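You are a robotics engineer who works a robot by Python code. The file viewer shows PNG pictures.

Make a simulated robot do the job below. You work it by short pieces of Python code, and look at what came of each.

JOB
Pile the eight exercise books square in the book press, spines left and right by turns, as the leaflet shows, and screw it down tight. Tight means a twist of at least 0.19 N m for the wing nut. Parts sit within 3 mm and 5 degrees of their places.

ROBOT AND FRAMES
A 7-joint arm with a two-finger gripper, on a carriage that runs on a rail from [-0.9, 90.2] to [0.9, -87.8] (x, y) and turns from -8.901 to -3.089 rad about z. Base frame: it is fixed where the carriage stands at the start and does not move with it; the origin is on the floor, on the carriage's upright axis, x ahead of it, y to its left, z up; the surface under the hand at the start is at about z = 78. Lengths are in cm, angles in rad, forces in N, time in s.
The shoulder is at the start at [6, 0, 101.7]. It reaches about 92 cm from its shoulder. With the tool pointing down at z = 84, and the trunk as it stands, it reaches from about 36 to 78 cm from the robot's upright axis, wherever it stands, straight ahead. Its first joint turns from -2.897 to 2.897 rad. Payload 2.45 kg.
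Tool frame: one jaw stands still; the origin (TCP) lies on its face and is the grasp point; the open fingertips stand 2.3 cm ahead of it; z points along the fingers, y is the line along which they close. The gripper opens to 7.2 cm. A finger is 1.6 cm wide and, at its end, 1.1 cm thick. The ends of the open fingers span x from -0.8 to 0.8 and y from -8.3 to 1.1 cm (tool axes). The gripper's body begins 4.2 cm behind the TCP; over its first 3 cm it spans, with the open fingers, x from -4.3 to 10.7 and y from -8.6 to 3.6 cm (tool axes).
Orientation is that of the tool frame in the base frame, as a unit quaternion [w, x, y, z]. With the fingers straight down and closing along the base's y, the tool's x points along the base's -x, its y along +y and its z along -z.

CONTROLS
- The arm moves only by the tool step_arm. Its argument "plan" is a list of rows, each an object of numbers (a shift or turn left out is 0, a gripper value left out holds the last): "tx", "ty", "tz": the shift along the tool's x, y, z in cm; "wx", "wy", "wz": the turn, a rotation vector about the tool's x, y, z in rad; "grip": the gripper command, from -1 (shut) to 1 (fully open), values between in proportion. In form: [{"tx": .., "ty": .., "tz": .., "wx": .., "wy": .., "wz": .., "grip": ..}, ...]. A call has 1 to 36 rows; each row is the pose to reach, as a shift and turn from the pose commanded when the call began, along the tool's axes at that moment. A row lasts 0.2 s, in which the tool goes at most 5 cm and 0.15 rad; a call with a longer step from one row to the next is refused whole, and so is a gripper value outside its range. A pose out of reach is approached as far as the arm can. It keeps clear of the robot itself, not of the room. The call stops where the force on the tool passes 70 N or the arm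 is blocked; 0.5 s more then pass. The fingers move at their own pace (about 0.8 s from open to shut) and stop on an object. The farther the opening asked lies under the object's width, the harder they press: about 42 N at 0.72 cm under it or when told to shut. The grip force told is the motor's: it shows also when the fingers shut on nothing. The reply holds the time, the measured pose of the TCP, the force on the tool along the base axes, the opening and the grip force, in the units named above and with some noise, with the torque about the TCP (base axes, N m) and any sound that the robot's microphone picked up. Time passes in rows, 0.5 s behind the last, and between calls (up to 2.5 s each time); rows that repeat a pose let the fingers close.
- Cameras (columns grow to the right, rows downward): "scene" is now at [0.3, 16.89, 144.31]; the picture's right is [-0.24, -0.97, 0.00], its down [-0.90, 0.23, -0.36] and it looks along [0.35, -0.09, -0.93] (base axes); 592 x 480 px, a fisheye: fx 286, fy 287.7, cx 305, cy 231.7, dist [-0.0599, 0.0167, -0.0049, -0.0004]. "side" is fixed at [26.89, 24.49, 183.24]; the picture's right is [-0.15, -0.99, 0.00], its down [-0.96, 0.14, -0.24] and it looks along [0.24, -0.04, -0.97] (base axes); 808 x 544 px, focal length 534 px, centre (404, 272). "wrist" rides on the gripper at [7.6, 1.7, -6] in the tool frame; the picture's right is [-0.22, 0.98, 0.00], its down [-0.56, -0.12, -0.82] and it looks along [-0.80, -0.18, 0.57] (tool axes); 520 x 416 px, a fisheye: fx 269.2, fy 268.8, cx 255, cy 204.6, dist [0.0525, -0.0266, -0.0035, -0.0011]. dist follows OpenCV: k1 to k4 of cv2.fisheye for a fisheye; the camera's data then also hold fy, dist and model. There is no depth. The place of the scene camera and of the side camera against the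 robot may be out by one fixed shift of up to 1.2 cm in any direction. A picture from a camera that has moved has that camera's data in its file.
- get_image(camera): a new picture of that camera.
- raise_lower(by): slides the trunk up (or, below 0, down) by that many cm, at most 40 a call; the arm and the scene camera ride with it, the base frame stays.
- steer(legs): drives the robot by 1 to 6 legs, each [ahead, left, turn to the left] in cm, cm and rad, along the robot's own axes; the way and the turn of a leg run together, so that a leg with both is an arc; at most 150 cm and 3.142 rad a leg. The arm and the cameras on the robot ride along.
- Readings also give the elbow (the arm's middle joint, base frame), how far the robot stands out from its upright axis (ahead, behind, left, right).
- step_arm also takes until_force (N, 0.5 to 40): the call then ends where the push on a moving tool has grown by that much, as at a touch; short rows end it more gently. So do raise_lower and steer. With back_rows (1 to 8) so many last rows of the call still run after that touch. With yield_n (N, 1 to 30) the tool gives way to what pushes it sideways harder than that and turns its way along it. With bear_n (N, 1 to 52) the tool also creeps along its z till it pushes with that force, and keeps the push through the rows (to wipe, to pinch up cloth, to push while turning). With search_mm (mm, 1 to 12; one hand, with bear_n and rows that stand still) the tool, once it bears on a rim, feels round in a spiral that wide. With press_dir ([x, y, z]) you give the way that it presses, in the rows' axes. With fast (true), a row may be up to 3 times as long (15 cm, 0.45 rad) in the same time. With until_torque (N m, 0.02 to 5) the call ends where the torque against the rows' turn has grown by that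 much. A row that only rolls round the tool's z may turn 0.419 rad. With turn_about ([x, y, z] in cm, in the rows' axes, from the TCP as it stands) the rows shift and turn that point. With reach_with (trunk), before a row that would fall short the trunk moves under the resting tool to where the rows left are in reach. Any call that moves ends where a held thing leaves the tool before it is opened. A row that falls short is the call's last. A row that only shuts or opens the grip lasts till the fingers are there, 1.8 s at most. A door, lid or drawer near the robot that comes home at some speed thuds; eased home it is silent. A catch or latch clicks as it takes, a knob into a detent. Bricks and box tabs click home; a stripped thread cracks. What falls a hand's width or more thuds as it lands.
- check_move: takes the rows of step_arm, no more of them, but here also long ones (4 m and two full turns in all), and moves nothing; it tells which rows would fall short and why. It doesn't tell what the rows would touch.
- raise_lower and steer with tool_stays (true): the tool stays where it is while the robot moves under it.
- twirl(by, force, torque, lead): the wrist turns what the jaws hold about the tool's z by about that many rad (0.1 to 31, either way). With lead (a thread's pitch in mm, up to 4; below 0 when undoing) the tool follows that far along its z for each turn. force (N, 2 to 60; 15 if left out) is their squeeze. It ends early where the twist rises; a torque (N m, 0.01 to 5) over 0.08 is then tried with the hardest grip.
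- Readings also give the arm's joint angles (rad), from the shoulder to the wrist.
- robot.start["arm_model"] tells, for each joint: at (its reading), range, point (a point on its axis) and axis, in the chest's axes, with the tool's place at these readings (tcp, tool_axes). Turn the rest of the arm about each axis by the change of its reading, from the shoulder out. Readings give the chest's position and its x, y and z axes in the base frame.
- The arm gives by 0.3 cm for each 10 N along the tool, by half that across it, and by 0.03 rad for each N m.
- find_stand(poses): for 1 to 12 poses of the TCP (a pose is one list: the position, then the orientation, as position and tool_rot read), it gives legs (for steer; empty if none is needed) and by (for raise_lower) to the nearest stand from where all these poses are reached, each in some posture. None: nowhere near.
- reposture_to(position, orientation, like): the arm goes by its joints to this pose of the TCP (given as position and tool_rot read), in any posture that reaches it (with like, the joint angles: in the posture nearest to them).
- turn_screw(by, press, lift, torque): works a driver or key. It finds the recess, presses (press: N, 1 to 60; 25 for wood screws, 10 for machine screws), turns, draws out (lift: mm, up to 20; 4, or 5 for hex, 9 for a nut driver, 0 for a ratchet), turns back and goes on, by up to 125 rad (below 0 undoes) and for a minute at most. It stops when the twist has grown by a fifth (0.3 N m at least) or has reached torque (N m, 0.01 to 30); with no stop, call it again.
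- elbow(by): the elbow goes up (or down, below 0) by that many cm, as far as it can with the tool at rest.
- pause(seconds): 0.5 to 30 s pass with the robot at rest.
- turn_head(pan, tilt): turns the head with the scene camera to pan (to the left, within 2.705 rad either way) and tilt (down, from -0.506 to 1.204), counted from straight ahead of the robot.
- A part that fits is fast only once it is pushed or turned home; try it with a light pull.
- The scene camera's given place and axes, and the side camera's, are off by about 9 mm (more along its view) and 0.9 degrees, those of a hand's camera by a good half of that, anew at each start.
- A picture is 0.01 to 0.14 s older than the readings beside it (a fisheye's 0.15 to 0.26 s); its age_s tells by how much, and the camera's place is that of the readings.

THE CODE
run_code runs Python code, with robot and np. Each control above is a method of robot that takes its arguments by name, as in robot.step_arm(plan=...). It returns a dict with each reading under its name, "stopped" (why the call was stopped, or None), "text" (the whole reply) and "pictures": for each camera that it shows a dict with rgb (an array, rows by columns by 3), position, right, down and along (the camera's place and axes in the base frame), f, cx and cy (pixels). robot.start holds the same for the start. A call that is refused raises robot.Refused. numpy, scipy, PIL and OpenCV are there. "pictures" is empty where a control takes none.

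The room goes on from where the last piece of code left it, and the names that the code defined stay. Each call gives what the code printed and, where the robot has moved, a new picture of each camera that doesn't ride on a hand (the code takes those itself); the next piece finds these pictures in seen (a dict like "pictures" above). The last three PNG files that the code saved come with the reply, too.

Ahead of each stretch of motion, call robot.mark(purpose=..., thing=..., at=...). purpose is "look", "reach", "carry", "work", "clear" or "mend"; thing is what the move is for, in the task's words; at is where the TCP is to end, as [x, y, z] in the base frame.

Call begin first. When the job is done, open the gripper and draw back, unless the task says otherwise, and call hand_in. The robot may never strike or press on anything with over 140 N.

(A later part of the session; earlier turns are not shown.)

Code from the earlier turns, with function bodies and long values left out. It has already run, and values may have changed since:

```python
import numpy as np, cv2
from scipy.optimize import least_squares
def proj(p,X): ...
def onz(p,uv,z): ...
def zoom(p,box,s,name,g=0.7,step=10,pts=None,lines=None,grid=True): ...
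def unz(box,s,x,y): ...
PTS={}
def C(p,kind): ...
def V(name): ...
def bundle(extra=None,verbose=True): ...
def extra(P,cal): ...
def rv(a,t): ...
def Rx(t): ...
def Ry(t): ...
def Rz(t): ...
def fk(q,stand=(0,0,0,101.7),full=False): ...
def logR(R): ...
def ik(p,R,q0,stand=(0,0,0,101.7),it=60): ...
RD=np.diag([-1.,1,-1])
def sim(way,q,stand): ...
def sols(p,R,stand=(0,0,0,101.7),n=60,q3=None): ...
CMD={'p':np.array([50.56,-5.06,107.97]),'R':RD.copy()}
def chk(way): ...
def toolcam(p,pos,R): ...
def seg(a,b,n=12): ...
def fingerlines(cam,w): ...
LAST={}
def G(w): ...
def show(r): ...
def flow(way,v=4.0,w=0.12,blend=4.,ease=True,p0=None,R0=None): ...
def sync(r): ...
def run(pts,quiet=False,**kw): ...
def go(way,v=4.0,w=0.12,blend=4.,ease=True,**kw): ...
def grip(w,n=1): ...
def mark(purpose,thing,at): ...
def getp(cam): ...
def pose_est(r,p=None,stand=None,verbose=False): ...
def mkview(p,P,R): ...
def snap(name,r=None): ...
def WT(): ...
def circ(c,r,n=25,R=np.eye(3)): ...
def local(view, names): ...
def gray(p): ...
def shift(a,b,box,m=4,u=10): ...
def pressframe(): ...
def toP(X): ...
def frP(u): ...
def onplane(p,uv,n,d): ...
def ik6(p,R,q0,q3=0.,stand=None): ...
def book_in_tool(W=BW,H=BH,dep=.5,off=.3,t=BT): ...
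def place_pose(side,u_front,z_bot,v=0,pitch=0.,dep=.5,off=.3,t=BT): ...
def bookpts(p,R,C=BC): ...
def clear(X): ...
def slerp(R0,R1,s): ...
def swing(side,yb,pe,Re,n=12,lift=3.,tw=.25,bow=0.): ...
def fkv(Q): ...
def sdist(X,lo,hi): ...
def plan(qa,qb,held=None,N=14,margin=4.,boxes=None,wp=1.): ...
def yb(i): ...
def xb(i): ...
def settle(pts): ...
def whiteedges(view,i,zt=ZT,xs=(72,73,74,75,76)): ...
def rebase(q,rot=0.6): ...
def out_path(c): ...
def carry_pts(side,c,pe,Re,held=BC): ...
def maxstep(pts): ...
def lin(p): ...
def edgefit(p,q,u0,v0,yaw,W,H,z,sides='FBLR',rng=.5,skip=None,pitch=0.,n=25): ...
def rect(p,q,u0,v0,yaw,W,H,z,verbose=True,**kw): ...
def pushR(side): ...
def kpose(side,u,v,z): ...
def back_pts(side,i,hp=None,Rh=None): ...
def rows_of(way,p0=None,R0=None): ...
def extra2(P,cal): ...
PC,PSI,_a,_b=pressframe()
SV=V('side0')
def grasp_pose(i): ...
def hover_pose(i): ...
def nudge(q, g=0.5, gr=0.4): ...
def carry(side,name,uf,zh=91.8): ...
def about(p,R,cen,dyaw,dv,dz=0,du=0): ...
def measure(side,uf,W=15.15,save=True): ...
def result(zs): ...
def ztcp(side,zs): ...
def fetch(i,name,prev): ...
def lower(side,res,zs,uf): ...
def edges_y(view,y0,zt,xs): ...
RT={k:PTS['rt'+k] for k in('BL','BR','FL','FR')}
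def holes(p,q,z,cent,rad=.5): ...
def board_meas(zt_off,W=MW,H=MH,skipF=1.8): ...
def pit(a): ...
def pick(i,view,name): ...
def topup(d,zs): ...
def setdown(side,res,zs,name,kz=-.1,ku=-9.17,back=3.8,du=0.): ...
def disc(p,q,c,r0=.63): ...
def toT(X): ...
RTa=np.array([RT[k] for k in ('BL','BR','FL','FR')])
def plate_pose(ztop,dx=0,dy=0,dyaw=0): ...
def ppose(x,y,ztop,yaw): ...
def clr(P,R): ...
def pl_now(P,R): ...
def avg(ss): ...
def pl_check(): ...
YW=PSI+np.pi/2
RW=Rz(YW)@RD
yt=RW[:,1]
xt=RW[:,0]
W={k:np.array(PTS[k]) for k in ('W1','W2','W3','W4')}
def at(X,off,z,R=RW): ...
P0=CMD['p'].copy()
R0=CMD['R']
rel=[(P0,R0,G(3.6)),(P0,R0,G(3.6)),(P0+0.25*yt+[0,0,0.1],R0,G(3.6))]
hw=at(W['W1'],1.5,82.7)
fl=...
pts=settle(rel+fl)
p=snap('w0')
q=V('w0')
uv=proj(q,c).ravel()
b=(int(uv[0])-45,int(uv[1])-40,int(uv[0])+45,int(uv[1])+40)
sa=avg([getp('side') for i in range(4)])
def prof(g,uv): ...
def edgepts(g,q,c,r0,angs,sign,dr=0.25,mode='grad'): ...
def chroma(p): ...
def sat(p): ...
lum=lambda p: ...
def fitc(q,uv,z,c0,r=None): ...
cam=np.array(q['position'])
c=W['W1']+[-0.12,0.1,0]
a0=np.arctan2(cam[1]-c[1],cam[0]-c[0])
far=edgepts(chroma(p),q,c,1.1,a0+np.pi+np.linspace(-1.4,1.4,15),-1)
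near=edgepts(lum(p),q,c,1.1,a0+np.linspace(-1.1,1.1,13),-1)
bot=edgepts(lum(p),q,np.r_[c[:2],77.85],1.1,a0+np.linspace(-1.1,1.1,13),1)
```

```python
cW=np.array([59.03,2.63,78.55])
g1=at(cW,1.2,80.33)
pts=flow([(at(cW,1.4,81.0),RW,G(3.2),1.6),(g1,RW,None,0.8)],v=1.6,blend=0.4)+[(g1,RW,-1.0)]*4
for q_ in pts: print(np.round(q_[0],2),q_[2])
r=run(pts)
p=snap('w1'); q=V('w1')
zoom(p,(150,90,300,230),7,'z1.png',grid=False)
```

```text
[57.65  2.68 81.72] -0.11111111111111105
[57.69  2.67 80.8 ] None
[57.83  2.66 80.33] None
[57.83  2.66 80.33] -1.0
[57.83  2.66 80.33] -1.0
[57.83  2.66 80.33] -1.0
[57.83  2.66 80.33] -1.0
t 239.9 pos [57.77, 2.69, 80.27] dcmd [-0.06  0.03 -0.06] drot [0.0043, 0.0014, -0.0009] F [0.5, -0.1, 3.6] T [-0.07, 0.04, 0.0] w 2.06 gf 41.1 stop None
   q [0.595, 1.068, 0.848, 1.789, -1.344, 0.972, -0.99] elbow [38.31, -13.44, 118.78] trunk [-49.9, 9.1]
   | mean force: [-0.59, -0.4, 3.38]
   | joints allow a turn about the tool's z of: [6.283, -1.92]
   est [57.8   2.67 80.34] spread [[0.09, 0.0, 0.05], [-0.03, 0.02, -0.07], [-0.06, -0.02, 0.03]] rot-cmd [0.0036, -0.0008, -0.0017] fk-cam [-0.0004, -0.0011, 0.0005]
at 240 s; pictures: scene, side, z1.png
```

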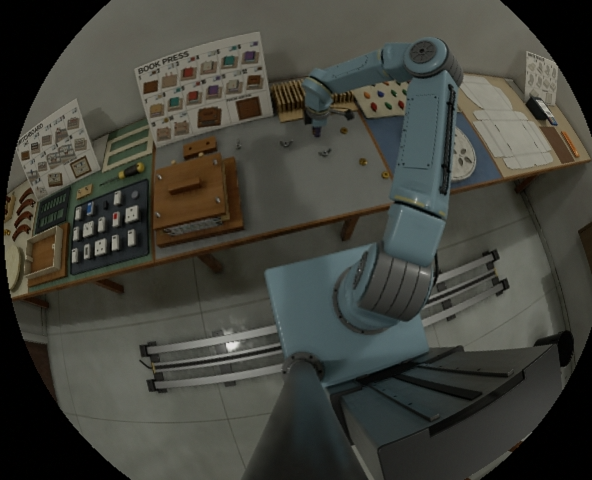

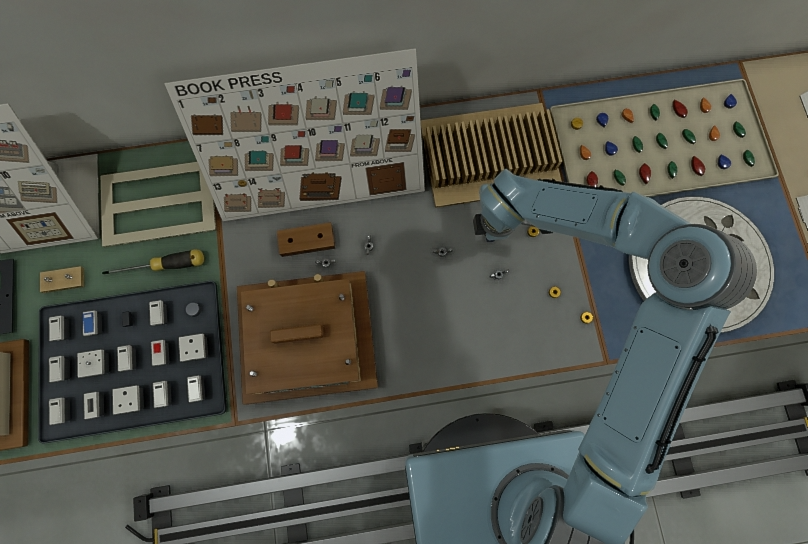

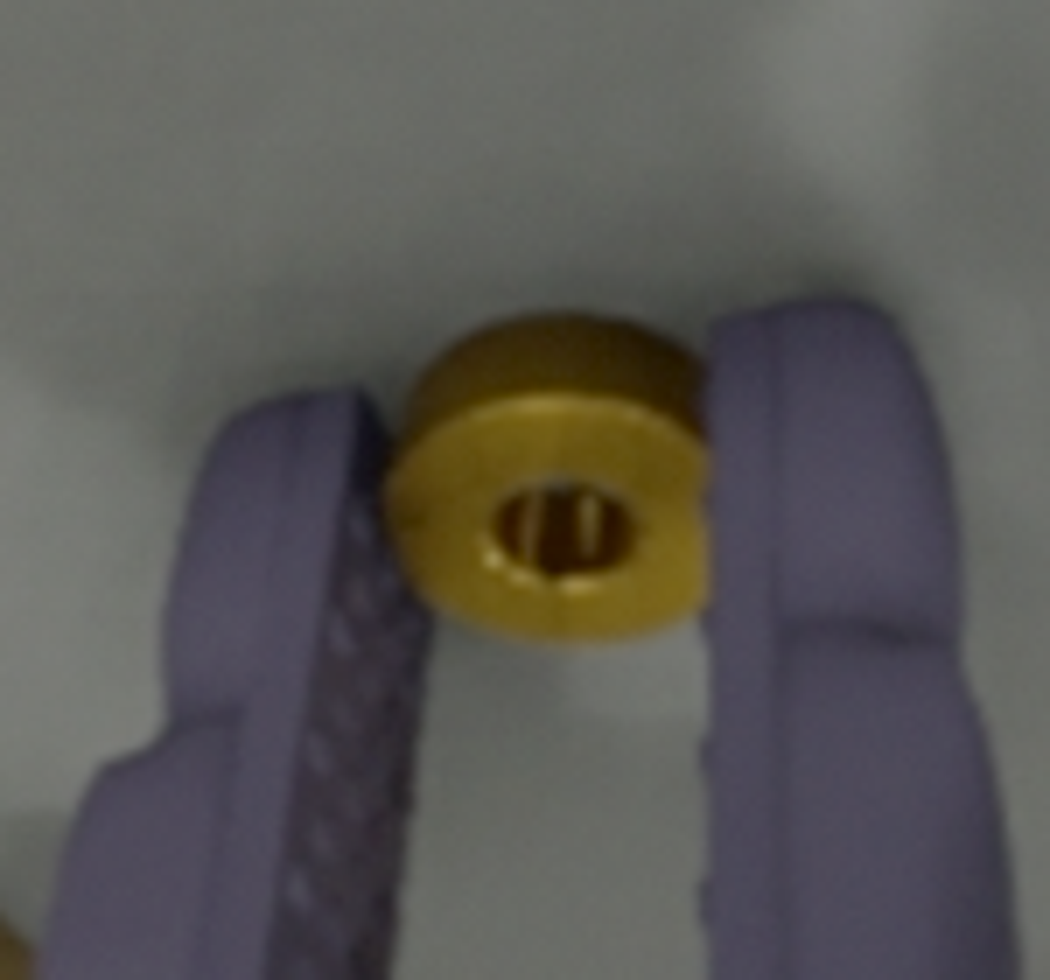

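```python
def wfit(p,q,c,ztop,held=True,r=None,draw=None):
    c=np.r_[np.array(c)[:2],ztop]; cam=np.array(q['position'])
    ax=p['R'][:,0]; a0=np.arctan2(ax[1],ax[0]) if held else np.arctan2(cam[1]-c[1],cam[0]-c[0])
    for it in range(3):
        if held:
            s=np.sign(np.cross(ax,p['R'][:,1])[2])
            far=edgepts(chroma(p),q,c,1.08,a0+np.pi+s*np.linspace(-0.55,1.0,13),-1); near=edgepts(lum(p),q,c,1.08,a0+s*np.linspace(-0.95,0.85,13),-1)
        else:
            far=edgepts(chroma(p),q,c,1.08,a0+np.pi+np.linspace(-1.4,1.4,15),-1); near=edgepts(lum(p),q,c,1.08,a0+np.linspace(-1.1,1.1,13),-1)
        x,sd=fitc(q,np.r_[far,near],ztop,c,r); c[:2]=x[:2]
    if draw:
        uv=proj(q,c).ravel(); zoom(p,(int(uv[0])-50,int(uv[1])-45,int(uv[0])+50,int(uv[1])+45),8,draw,pts=np.r_[far,near],lines=[proj(q,circ(c,0.45))],grid=False)
    return c,x[2],sd
for z in (78.47,78.57,78.67):
    c,r_,sd=wfit(p,q,cW,z,draw='z1.png'); print(z,np.round(c,3),round(r_,3),round(sd,3),'tool',np.round(p['R'].T@(c-p['P']),3))
p0_=snap_cache=None
```

```text
78.47 [58.95  3.   78.47] 1.118 0.017 tool [-0.35 -1.13  1.88]
78.57 [58.91  2.9  78.57] 1.106 0.014 tool [-0.25 -1.1   1.77]
78.67 [58.86  2.8  78.67] 1.091 0.016 tool [-0.15 -1.06  1.67]
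at 240 s; pictures: z1.png
```

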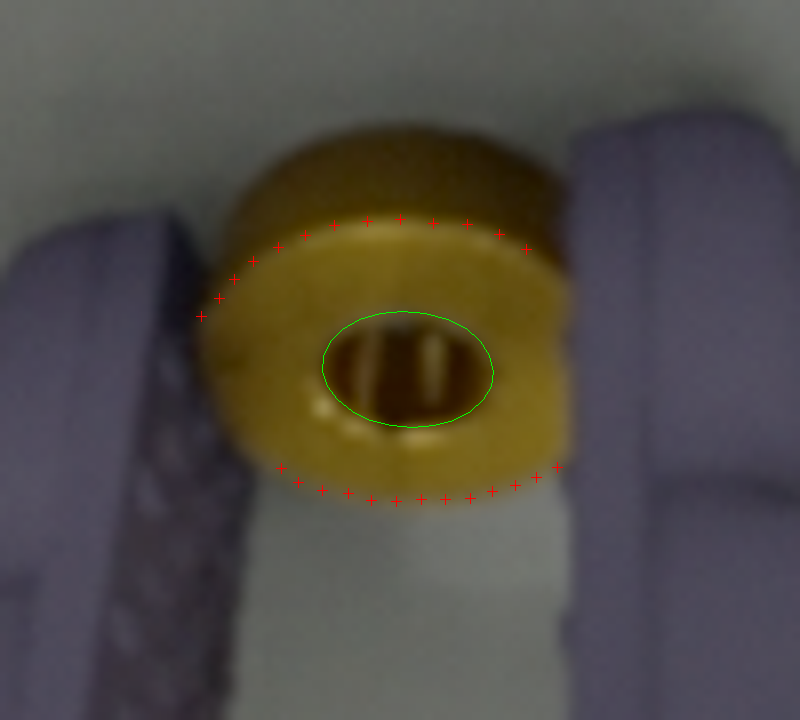

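```python
WP=np.array([-0.12,-1.06,2.33])   # washer bottom centre in the tool frame
def over(T_,gap,WP,R=RW): return np.array([T_[0],T_[1],89.25+gap])-R@WP
def carry_to(T_,gap,WP,R=RW,zc=94.6):
    P0=CMD['p'].copy(); e=over(T_,gap,WP,R); d=e-P0; d[2]=0; L=np.linalg.norm(d); d/=L
    s1=max((27.0-P0[1])/max(d[1],1e-3),0); s1=min(s1,L-3.5)
    m=P0+d*s1; m[2]=zc
    way=[(P0+[0,0,4.0]+d*0.3,slerp(CMD['R'],R,0.05),None,3.5),(m,R,None,4.6),(np.r_[(e-d*1.5)[:2],zc],R,None,4.0),(e,R,None,1.4)]
    if L-s1<5: way=[way[0],way[1],way[3]]
    return settle(flow(way,v=4.6,w=0.13,blend=3.5))
pts=carry_to(RT['BL'],2.0,WP)
for q_ in pts: print(np.round(q_[0],2))
mark('carry','washer',over(RT['BL'],-1.7,WP))
r=run(pts)
p=snap('w2'); q=V('w2')
T_=np.array(RT['BL'])
zoom(p,(170,50,300,210),7,'z1.png',lines=[proj(q,circ(T_,0.32)),proj(q,circ(np.r_[T_[:2],87.4],0.5))],grid=False)
```

```text
[57.81  2.73 81.31]
[57.6   3.67 83.68]
[56.94  6.58 85.88]
[56.03 10.57 87.58]
[55.12 14.57 89.29]
[54.22 18.57 91.  ]
[53.31 22.56 92.7 ]
[52.41 26.51 94.09]
[51.54 30.35 94.6 ]
[50.68 34.11 94.6 ]
[49.82 37.88 94.6 ]
[48.97 41.64 94.6 ]
[48.12 45.37 94.59]
[47.49 48.15 94.31]
[47.21 49.38 93.8 ]
[47.14 49.7  93.58]
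[47.14 49.7  93.58]
t 243.6 pos [47.21, 49.59, 93.53] dcmd [ 0.07 -0.11 -0.05] drot [0.0057, -0.0001, -0.0009] F [-1.2, -0.2, 1.4] T [-0.03, 0.03, 0.0] w 2.06 gf 41.8 stop None
   q [-0.335, 1.012, 0.963, 1.367, -1.248, 1.408, -0.562] elbow [38.55, 19.59, 121.39] trunk [-49.9, 9.1]
   | joints allow a turn about the tool's z of: [5.76, -2.443]
   est [47.24 49.59 93.53] spread [[0.05, -0.0, 0.06], [-0.03, 0.0, 0.0], [-0.02, 0.0, -0.06]] rot-cmd [0.0039, -0.0011, -0.0029] fk-cam [0.0016, -0.0012, -0.0018]
at 244 s; pictures: scene, side, z1.png
```

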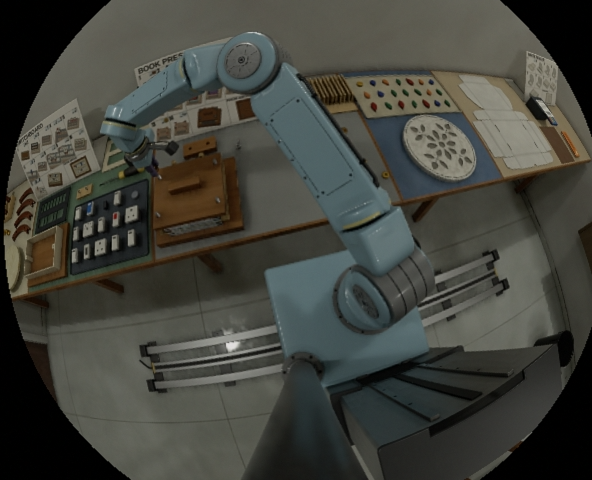

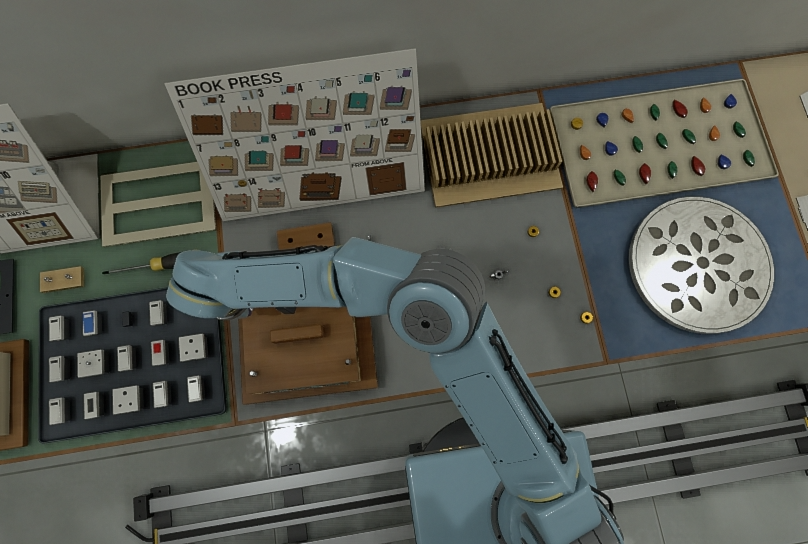

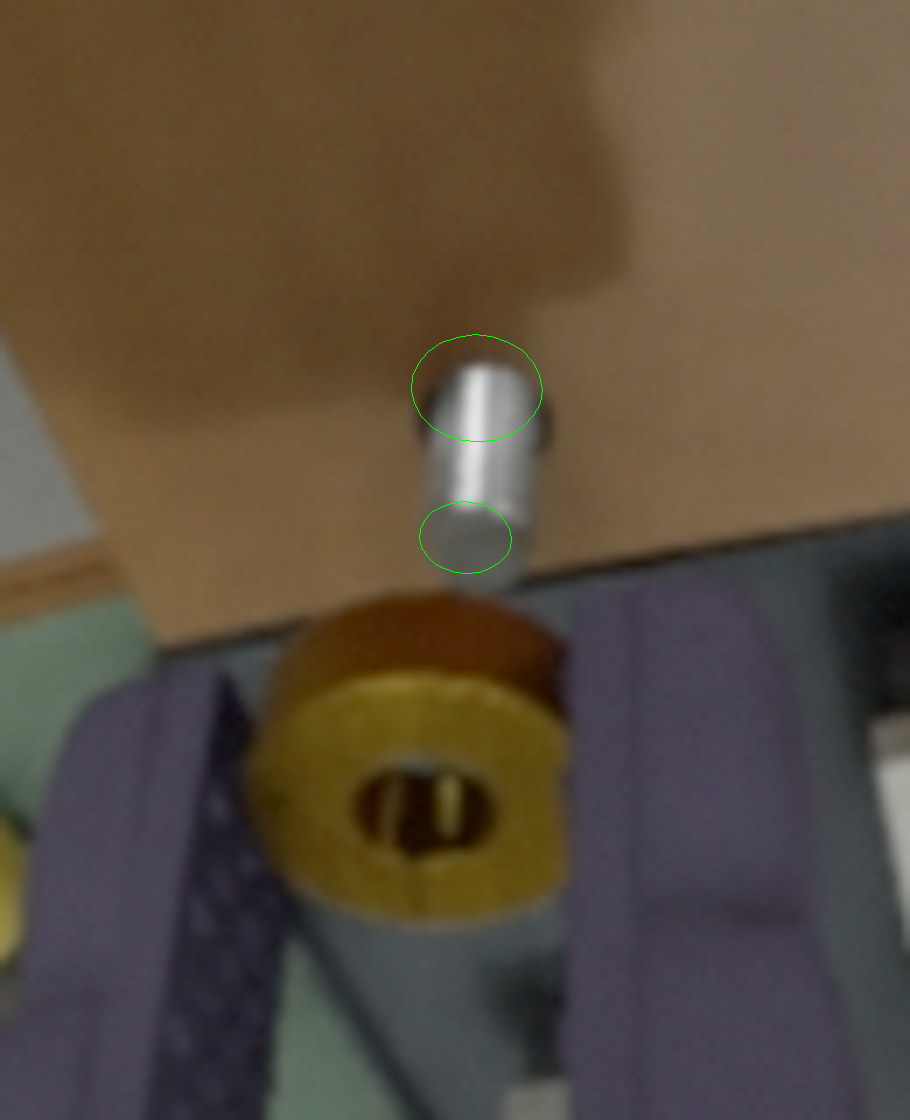

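```python
pa=avg([getp('wrist') for i in range(6)]); 
bx=(215,90,265,145); zoom(pa,bx,18,'z1.png',g=0.8,grid=False)
box=(170,50,300,210)
for nm,xy,zs in (('tip',(477,550),(89.15,89.25,89.35)),('hole',(487,418),(87.3,87.45,87.6))):
    for z in zs:
        X=onz(q,unz(box,7,*xy),z).ravel(); print(nm,np.round(X,2),'tool',np.round(p['R'].T@(X-p['P']),2))
c,r_,sd=wfit(pa|{'R':p['R']},q,p['P']+p['R']@[-0.12,-1.06,1.65],(p['P']+p['R']@[-0.12,-1.06,1.65])[2]); print(np.round(p['R'].T@(c-p['P']),3),r_,sd)
```

```text
tip [48.18 49.97 89.15] tool [-0.4  -0.92  4.38]
tip [48.15 49.9  89.25] tool [-0.32 -0.9   4.28]
tip [48.12 49.82 89.35] tool [-0.24 -0.87  4.18]
hole [48.23 50.13 87.3 ] tool [-0.55 -0.96  6.23]
hole [48.19 50.03 87.45] tool [-0.45 -0.93  6.08]
hole [48.15 49.93 87.6 ] tool [-0.35 -0.9   5.93]
[-0.12 -1.05  1.65] 1.0928438664438576 0.04013370066600773
at 244 s; pictures: z1.png
```

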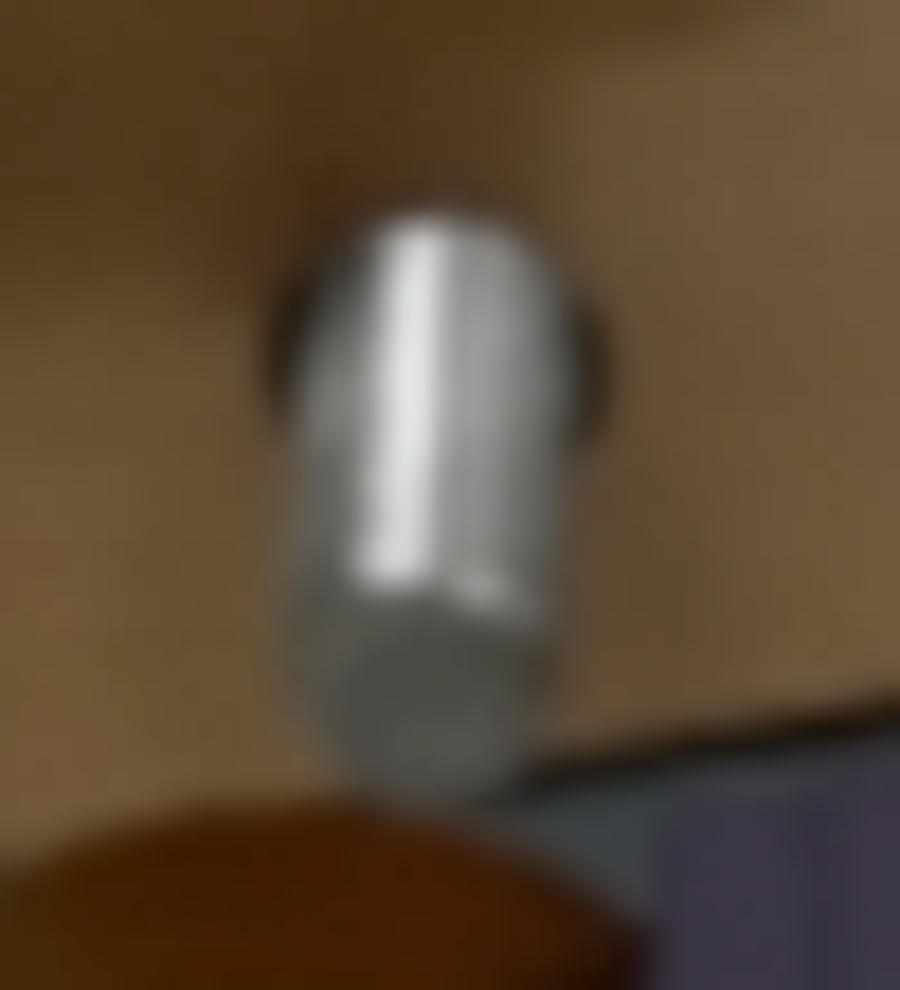

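```python
Xh=onz(q,unz(bx,18,440,350),87.45).ravel(); Xt=onz(q,unz(bx,18,422,715),89.25).ravel(); print(np.round(Xh,2),np.round(Xt,2))
P2=CMD['p']+[-0.11,0.21,-1.62]
r=run([(CMD['p']+[-0.11,0.21,-0.9],RW,None),(P2,RW,None),(P2,RW,None)])
p=snap('w3'); q=V('w3'); pa=avg([getp('wrist') for i in range(4)])
bx2=(210,100,260,155); zoom(pa,bx2,18,'z1.png',g=0.8,grid=False,lines=[proj(q,circ(Xh,0.5))])
print('tip in tool (by pose)',np.round(p['R'].T@(Xt-p['P']),2))
```

```text
[48.19 50.01 87.45] [48.16 49.97 89.25]
t 244.7 pos [46.94, 49.97, 91.95] dcmd [-0.09  0.06 -0.01] drot [0.0057, -0.0001, -0.0009] F [0.4, 0.2, -0.1] T [0.0, 0.03, 0.01] w 2.06 gf 41.7 stop None
   q [-0.346, 1.033, 0.951, 1.375, -1.253, 1.379, -0.536] elbow [38.9, 20.27, 120.65] trunk [-49.9, 9.1]
   | joints allow a turn about the tool's z of: [5.585, -2.443]
   est [46.92 49.98 91.94] spread [[0.09, -0.06, 0.06], [0.02, -0.01, 0.01], [-0.1, 0.07, -0.08]] rot-cmd [0.0051, -0.0, -0.003] fk-cam [-0.0021, -0.0009, -0.0005]
tip in tool (by pose) [-0.02 -1.24  2.69]
at 245 s; pictures: scene, side, z1.png
```

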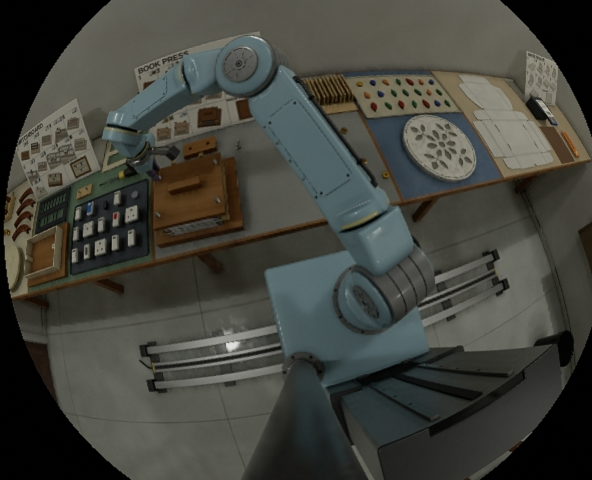

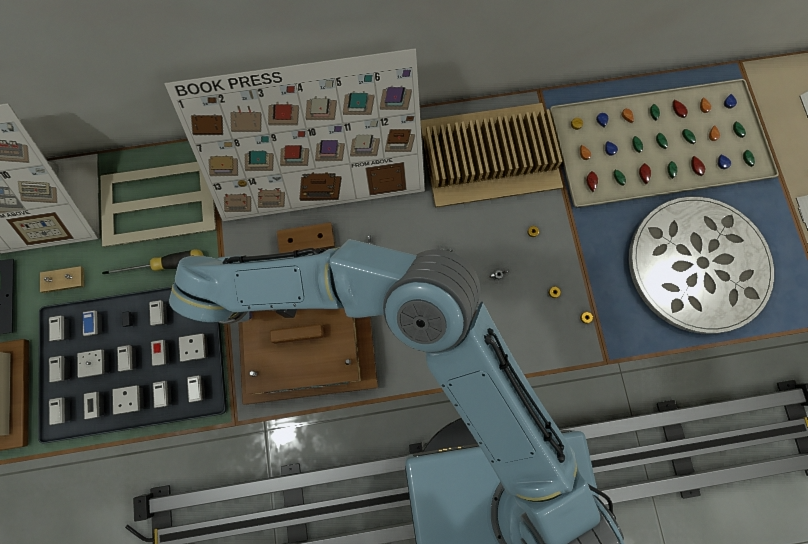

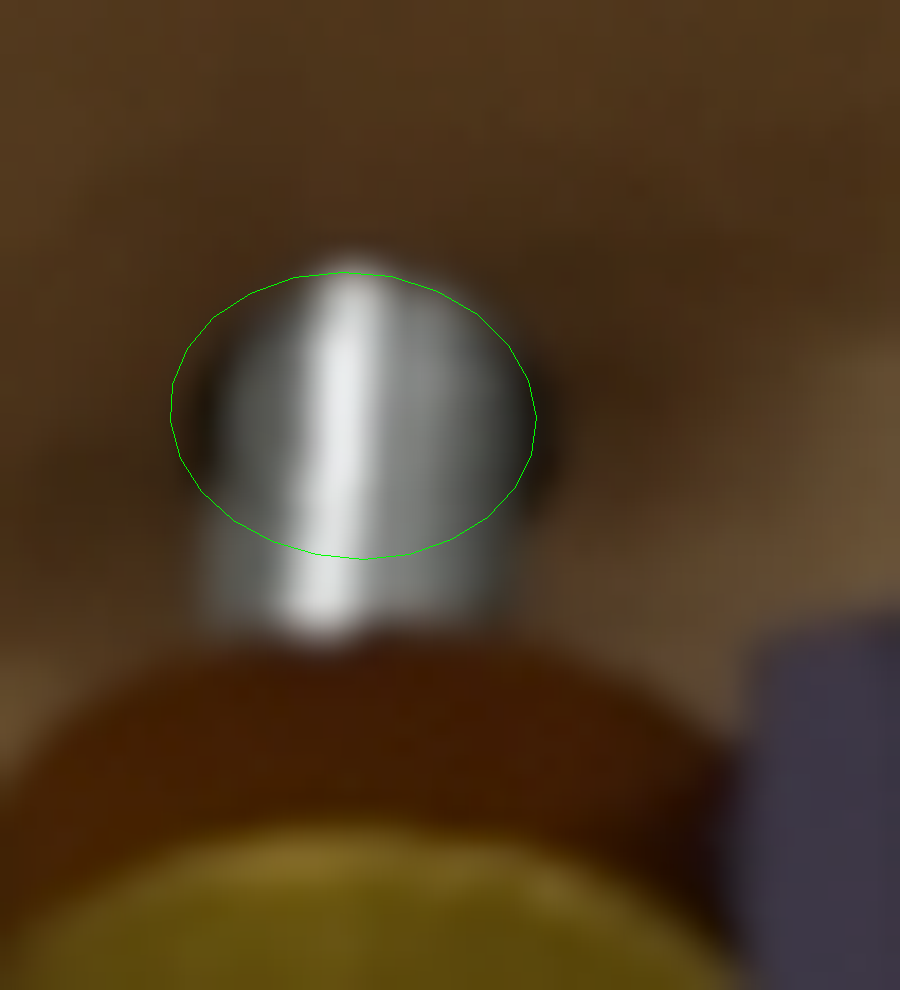

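```python
P0=CMD['p']+[0.07,-0.05,0]
r=run([(P0-[0,0,d],RW,None) for d in (0.1,0.3,0.5,0.8,1.2,1.6,1.9,2.1,2.3,2.45)],until_force=6)
p=snap('w4'); q=V('w4'); zoom(p,(170,70,300,230),6,'z1.png',grid=False)
```

```text
t 247.2 pos [46.96, 49.8, 89.99] dcmd [-0.07 -0.11 -1.97] drot [0.0043, 0.0014, -0.0009] F [0.3, 0.5, 0.7] T [0.0, 0.0, -0.02] w 2.06 gf 42.2 stop stopped in row 10: the force on the tool changed by as much as was asked; the commanded pose now lies on the row's line, as far along as the tool got
   q [-0.347, 1.058, 0.935, 1.388, -1.258, 1.339, -0.511] elbow [39.08, 20.06, 119.25] trunk [-49.9, 9.1]
   | joints allow a turn about the tool's z of: [5.585, -2.443]
   | stopped in row 10: the force on the tool changed by as much as was asked; the commanded pose now lies on the row's line, as far along as the tool got
   est [47.04 49.82 89.99] spread [[0.07, -0.04, 0.0], [-0.08, -0.02, 0.0], [0.01, 0.06, -0.01]] rot-cmd [-0.0002, -0.0011, -0.0023] fk-cam [-0.0012, 0.0009, -0.0017]
at 247 s; pictures: scene, side, z1.png
```

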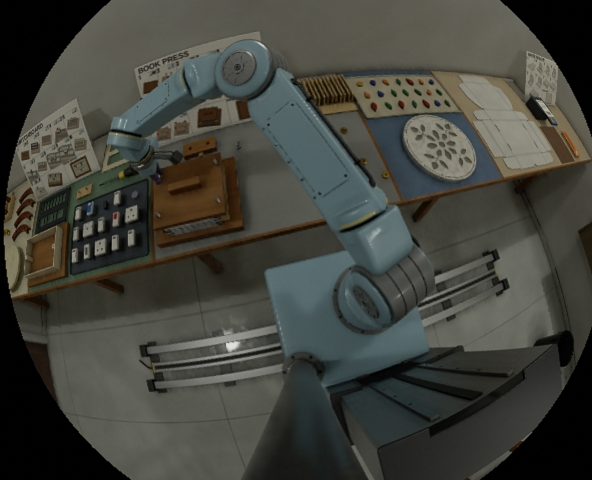

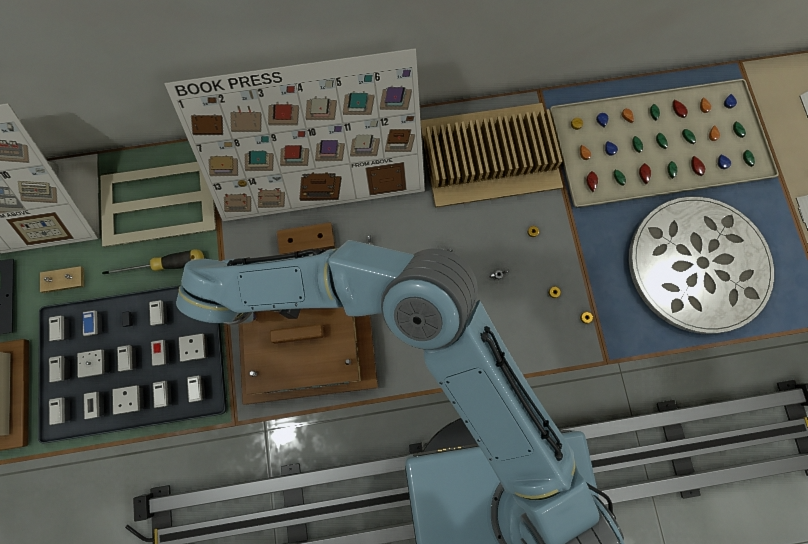

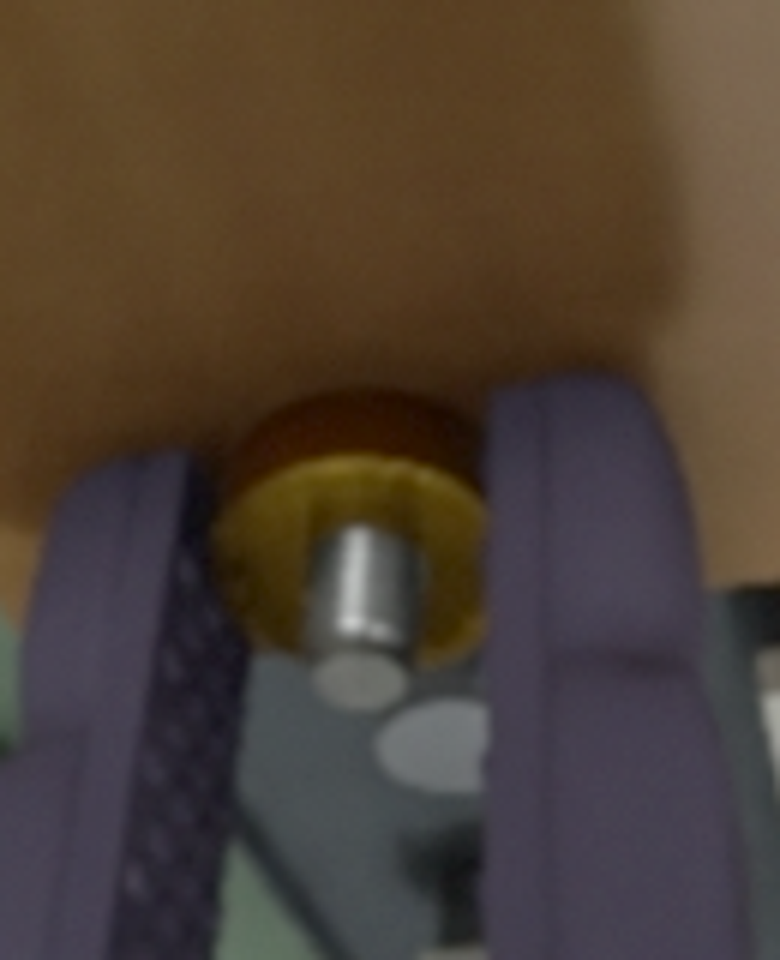

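```python
pa=avg([getp('wrist') for i in range(12)])
bx=(210,150,250,195); zoom(pa,bx,22,'z1.png',g=0.9,grid=False)
X=onz(q,unz((170,70,300,230),6,360,680),89.25).ravel(); print(np.round(X,2),np.round(p['R'].T@(X-p['P']),2))
g=lum(pa); print(np.round(g[155:180,226:238]).astype(int))
```

```text
[48.11 49.99 89.25] [-0.2  -1.06  0.74]
[[ 27  29  30  29  26  26  25  23  21  20  19  18]
 [ 27  29  29  28  28  27  26  24  22  21  19  17]
 [ 29  36  46  53  51  42  32  27  24  21  19  18]
 [ 37  58  85 101  95  71  48  36  29  23  19  18]
 [ 47  78 114 134 123  91  62  47  39  31  23  18]
 [ 52  86 125 146 134  99  68  54  46  39  30  23]
 [ 57  93 132 154 140 104  72  58  51  43  33  25]
 [ 67 104 144 164 147 109  78  63  56  47  35  27]
 [ 70 108 148 164 144 106  79  65  57  49  38  28]
 [ 76 117 154 166 141 104  78  66  58  49  38  28]
 [ 85 129 164 168 139 101  76  65  57  49  37  27]
 [ 89 135 168 168 136  98  76  66  58  49  36  26]
 [ 92 135 165 165 134  98  78  68  60  51  37  27]
 [ 93 137 166 163 132  98  79  69  60  50  38  29]
 [ 97 139 165 160 129  97  78  68  59  50  38  29]
 [103 140 162 155 125  94  77  67  58  49  38  30]
 [105 141 159 150 120  91  75  65  58  49  40  31]
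 [108 148 169 158 125  93  75  65  57  49  41  31]
 [119 166 189 176 139 106  91  81  65  51  39  30]
 [108 146 164 154 125 110 116 109  86  61  43  30]
 [ 83 104 114 107  93  96 110 108  88  67  49  33]
 [ 63  69  71  67  61  66  77  78  70  60  48  32]
 [ 54  55  54  50  45  44  44  44  43  41  34  25]
 [ 56  58  58  55  50  46  41  36  30  24  21  19]
 [ 69  72  72  69  66  64  62  56  45  30  20  18]]
at 247 s; pictures: z1.png
```

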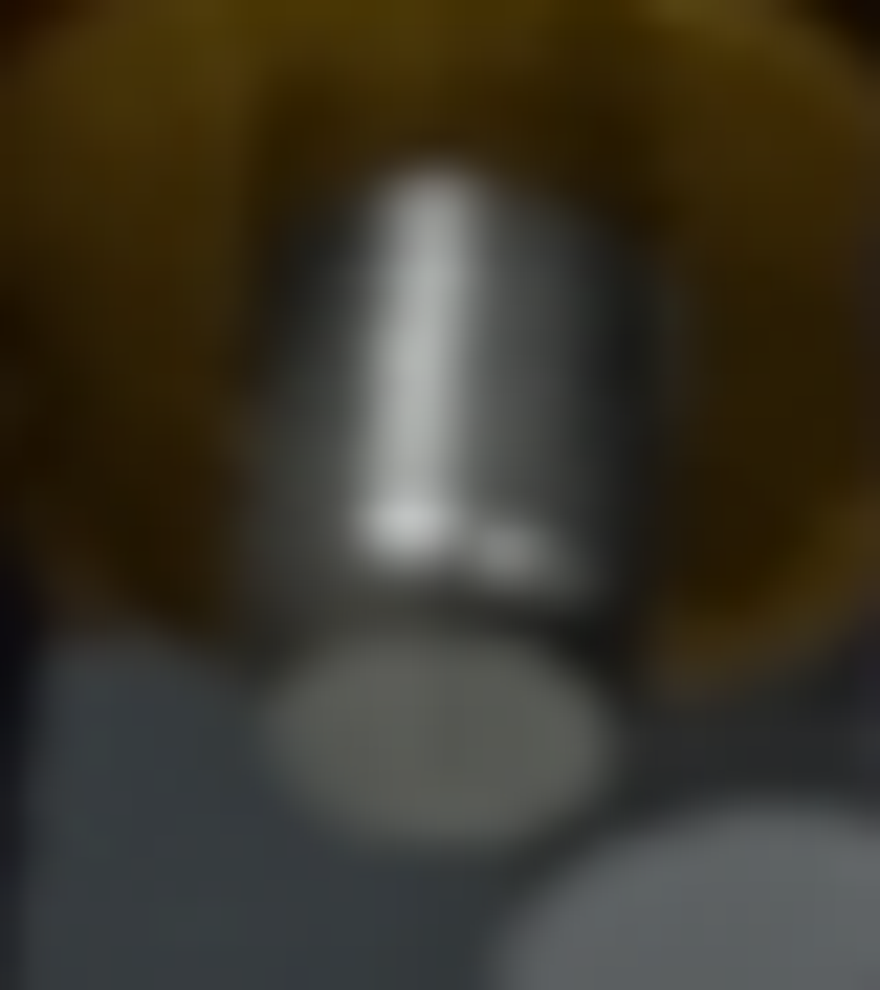

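```python
RTW={k:np.array(RT[k])+[-0.06,0.19,0] for k in RT}
def side_washer(k):
    u=proj(SV,W[k]).ravel(); return onz(SV,u,78.57).ravel()
WS={k:side_washer(k) for k in W}; print({k:np.round(v,2) for k,v in WS.items()})
def release(w,name,dz=-0.15):
    P0=CMD['p'].copy(); R0=CMD['R']; mark('clear',name,P0+[0,0,4])
    return run([(P0+[0,0,dz],R0,G(w)),(P0+[0,0,dz]+0.1*R0[:,1],R0,G(w)),(P0+0.35*R0[:,1],R0,G(w))],quiet=True)
def fetch_pts(X,R,off,zg,zc=94.4,offa=0.35):
    P0=CMD['p'].copy(); g=at(X,off,zg,R); a=at(X,off+offa,zg+0.9,R); d=a-P0; d[2]=0; L=np.linalg.norm(d); d/=L
    s1=float(np.clip((P0[1]-28.5)/max(-d[1],1e-3),0,L-6)); m=P0+d*s1; m[2]=zc
    way=[(np.r_[P0[:2],zc-0.3],slerp(CMD['R'],R,0.03),None,3.0)]
    if s1>7: way.append((m,slerp(CMD['R'],R,min(1,s1/L*1.3)),None,4.6))
    way+=[(a-d*1.2+[0,0,4.8],R,None,4.6),(a,R,None,2.0),(g,R,None,0.9)]
    return flow(way,v=4.6,w=0.13,blend=3.5)+[(g,R,-1.0)]*4,g
release(3.3,'washer')
pts,g=fetch_pts(WS['W2']+[-0.05,0.08,0],RW,1.18,80.45)
for q_ in pts: print(np.round(q_[0],2),q_[2])
print(robot.check_move(plan=rows_of(pts))['text'])
```

```text
{'W1': array([59.1 ,  2.71, 78.57]), 'W2': array([57.64, -6.26, 78.57]), 'W3': array([44.56, -7.91, 78.57]), 'W4': array([ 38.68, -13.08,  78.57])}
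[46.61 49.81 90.89] None
[46.71 49.24 92.98] None
[47.19 46.38 94.12] None
[47.95 41.89 94.21] None
[48.71 37.37 94.28] None
[49.48 32.84 94.34] None
[50.24 28.35 94.11] None
[50.98 23.93 93.27] None
[51.73 19.53 92.19] None
[52.47 15.13 91.1 ] None
[53.21 10.73 90.02] None
[53.96  6.34 88.93] None
[54.7   1.94 87.85] None
[55.42 -2.31 86.73] None
[55.85 -4.89 85.26] None
[55.98 -5.64 83.38] None
[56.11 -6.02 81.67] None
[56.32 -6.15 80.7 ] None
[56.41 -6.15 80.45] None
[56.41 -6.15 80.45] -1.0
[56.41 -6.15 80.45] -1.0
[56.41 -6.15 80.45] -1.0
[56.41 -6.15 80.45] -1.0
every row is in reach
at 248 s; pictures: scene, side
```

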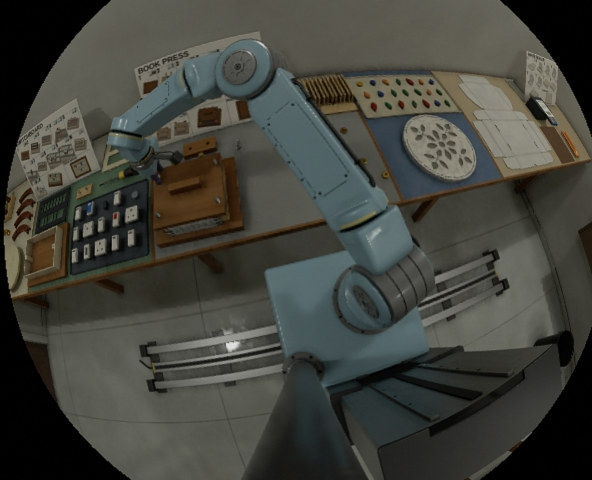

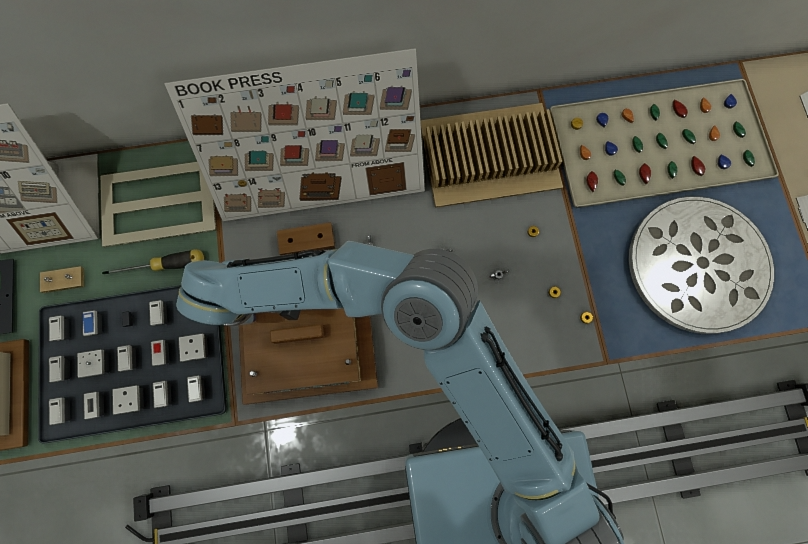

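```python
mark('reach','washer',g)
r=run(pts)
def held_washer(name):
    p=snap(name); q=V(name); pa=avg([getp('wrist') for i in range(4)])|{'R':p['R']}
    zt=p['P'][2]-78.62; g0=p['P']+p['R']@[-0.1,-1.06,zt]
    c,r_,sd=wfit(pa,q,g0,g0[2],draw='z1.png'); t=p['R'].T@(c-p['P']); print('by height',np.round(t,3),'r',round(r_,3),'sd',round(sd,3))
    cp=p['R'].T@(np.array(q['position'])-p['P']); t2=cp+(t-cp)*1.093/r_; print('by size  ',np.round(t2,3))
    return p,t,t2
p,t,t2=held_washer('w5')
```

```text
t 253.4 pos [56.83, -6.34, 81.16] dcmd [ 0.42 -0.19  0.71] drot [-0.0015, -0.0071, 0.002] F [0.3, 0.3, 14.9] T [0.03, 0.01, 0.01] w 0.0 gf 35.7 stop None
   q [0.764, 1.049, 0.845, 1.785, -1.325, 0.976, -1.178] elbow [34.23, -18.49, 119.58] trunk [-49.9, 9.1]
   | mean force: [0.45, 0.22, 14.93]
   | joints allow a turn about the tool's z of: [6.283, -1.745]
   est [56.87 -6.34 81.2 ] spread [[0.08, 0.02, 0.01], [-0.04, 0.0, -0.04], [-0.04, -0.03, 0.03]] rot-cmd [-0.0023, -0.0049, 0.0] fk-cam [-0.0006, -0.0008, -0.0018]
by height [-0.14 -0.72  2.58] r 1.04 sd 0.079
by size   [-0.54 -0.84  3.02]
at 253 s; pictures: scene, side, z1.png
```

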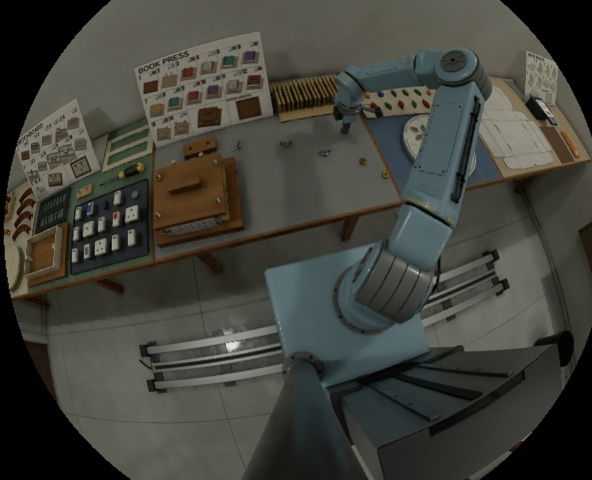

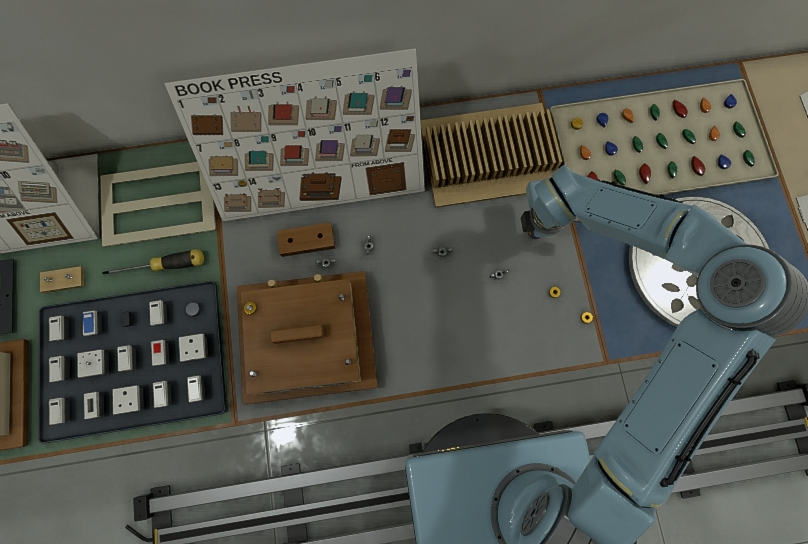

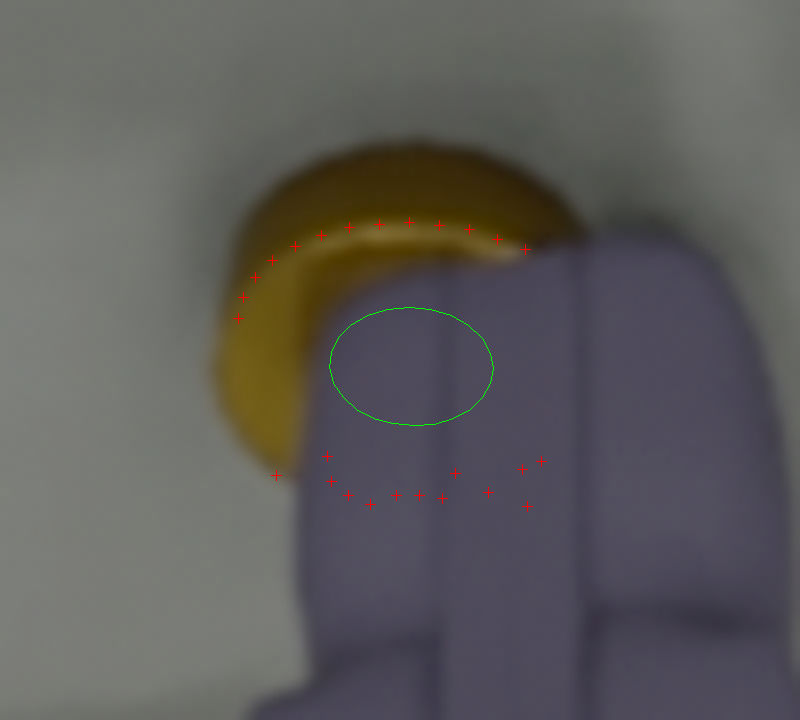

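```python
q=V('w5'); pa=avg([getp('wrist') for i in range(4)])
cam=np.array(q['position']); c=p['P']+p['R']@[-0.1,-0.72,2.4]; a0=np.arctan2(xt[1],xt[0])
near=edgepts(lum(pa),q,c,1.08,a0+np.linspace(-0.75,0.75,11),-1,dr=0.35)
left=edgepts(chroma(pa),q,c,1.08,a0+np.linspace(1.3,2.1,7),-1,dr=0.35)
for tz in (2.3,2.45,2.6):
    z=p['P'][2]-tz; x,sd=fitc(q,np.r_[near,left],z,c); print(tz,np.round(x,3),round(sd,3),np.round(p['R'].T@(np.r_[x[:2],z]-p['P']),2))
uv=proj(q,c).ravel(); zoom(pa,(int(uv[0])-50,int(uv[1])-45,int(uv[0])+50,int(uv[1])+45),8,'z1.png',pts=np.r_[near,left],grid=False)
print(CMD['p'],LAST['r']['text'])
```

```text
2.3 [57.51 -6.39  1.08] 0.019 [ 0.03 -0.64  2.3 ]
2.45 [57.56 -6.26  1.1 ] 0.02 [-0.11 -0.68  2.45]
2.6 [57.61 -6.12  1.12] 0.02 [-0.25 -0.72  2.6 ]
[56.41 -6.15 80.45] t: 253.4
position: [56.83, -6.34, 81.16]
tool_rot: [0.002, -0.698, 0.716, -0.003]
wrist_force: [0.3, 0.3, 14.9]
mean force: [0.45, 0.22, 14.93]
ft_torque: [0.03, 0.01, 0.01]
gripper_width: 0.0
gripper_force: 35.7
joint angles: [0.764, 1.049, 0.845, 1.785, -1.325, 0.976, -1.178]
elbow: [34.23, -18.49, 119.58]
joints allow a turn about the tool's z of: [6.283, -1.745]
trunk travel left (down, up): [-49.9, 9.1]
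robot x, y, heading: [0.06, 5.22, 0.004]
stands out: [64.8, 22.8, 106.4, 113.8]
chest position: [-0.19, 4.88, 101.66]
chest axes: [[1.0, 0.0, 0.0007], [0.0, 1.0, -0.0001], [-0.0007, 0.0001, 1.0]]
head pan, tilt: [-0.244, 1.201]
at 253 s; pictures: z1.png
```

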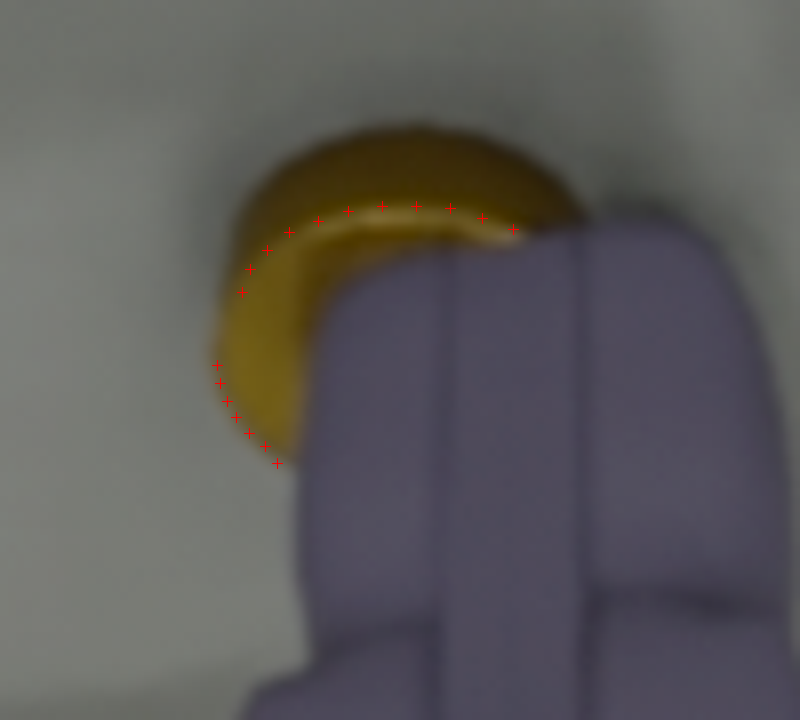

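```python
cW=np.array([57.54,-6.3,78.62])
mark('mend','washer',at(cW,1.15,80.45))
P0=CMD['p'].copy(); h=at(cW,1.8,81.75)
r=run([(P0+[0,0,1.1],RW,None),(h,RW,G(3.6)),(h,RW,G(3.6)),(h,RW,G(3.6)),(h,RW,G(3.6))])
def free_washer(name,c):
    p=snap(name); q=V(name); pa=avg([getp('wrist') for i in range(4)])|{'R':p['R']}
    c,r_,sd=wfit(pa,q,c,78.62,held=True,draw='z1.png'); t=p['R'].T@(c-p['P']); print(np.round(c,2),'tool',np.round(t,3),'r',round(r_,3),'sd',round(sd,3))
    return p,c,t
p,c,t=free_washer('w6',cW)
```

```text
t 254.5 pos [56.03, -6.53, 81.87] dcmd [ 0.29 -0.28  0.12] drot [-0.0015, -0.0071, 0.002] F [0.1, 0.2, 0.0] T [0.01, 0.01, -0.01] w 3.6 gf 0.0 stop None
   q [0.78, 1.025, 0.85, 1.819, -1.316, 0.967, -1.171] elbow [33.39, -18.44, 120.34] trunk [-49.9, 9.1]
   | mean force: [-0.21, 0.01, 0.11]
   | joints allow a turn about the tool's z of: [6.283, -1.745]
   est [56.06 -6.38 81.87] spread [[-0.03, -0.0, 0.03], [-0.03, -0.15, -0.0], [0.05, 0.15, -0.03]] rot-cmd [-0.0024, -0.0049, -0.0004] fk-cam [0.0011, 0.0016, -0.0012]
[57.56 -6.17 78.62] tool [-0.26 -1.48  3.26] r 1.092 sd 0.024
at 255 s; pictures: scene, side, z1.png
```

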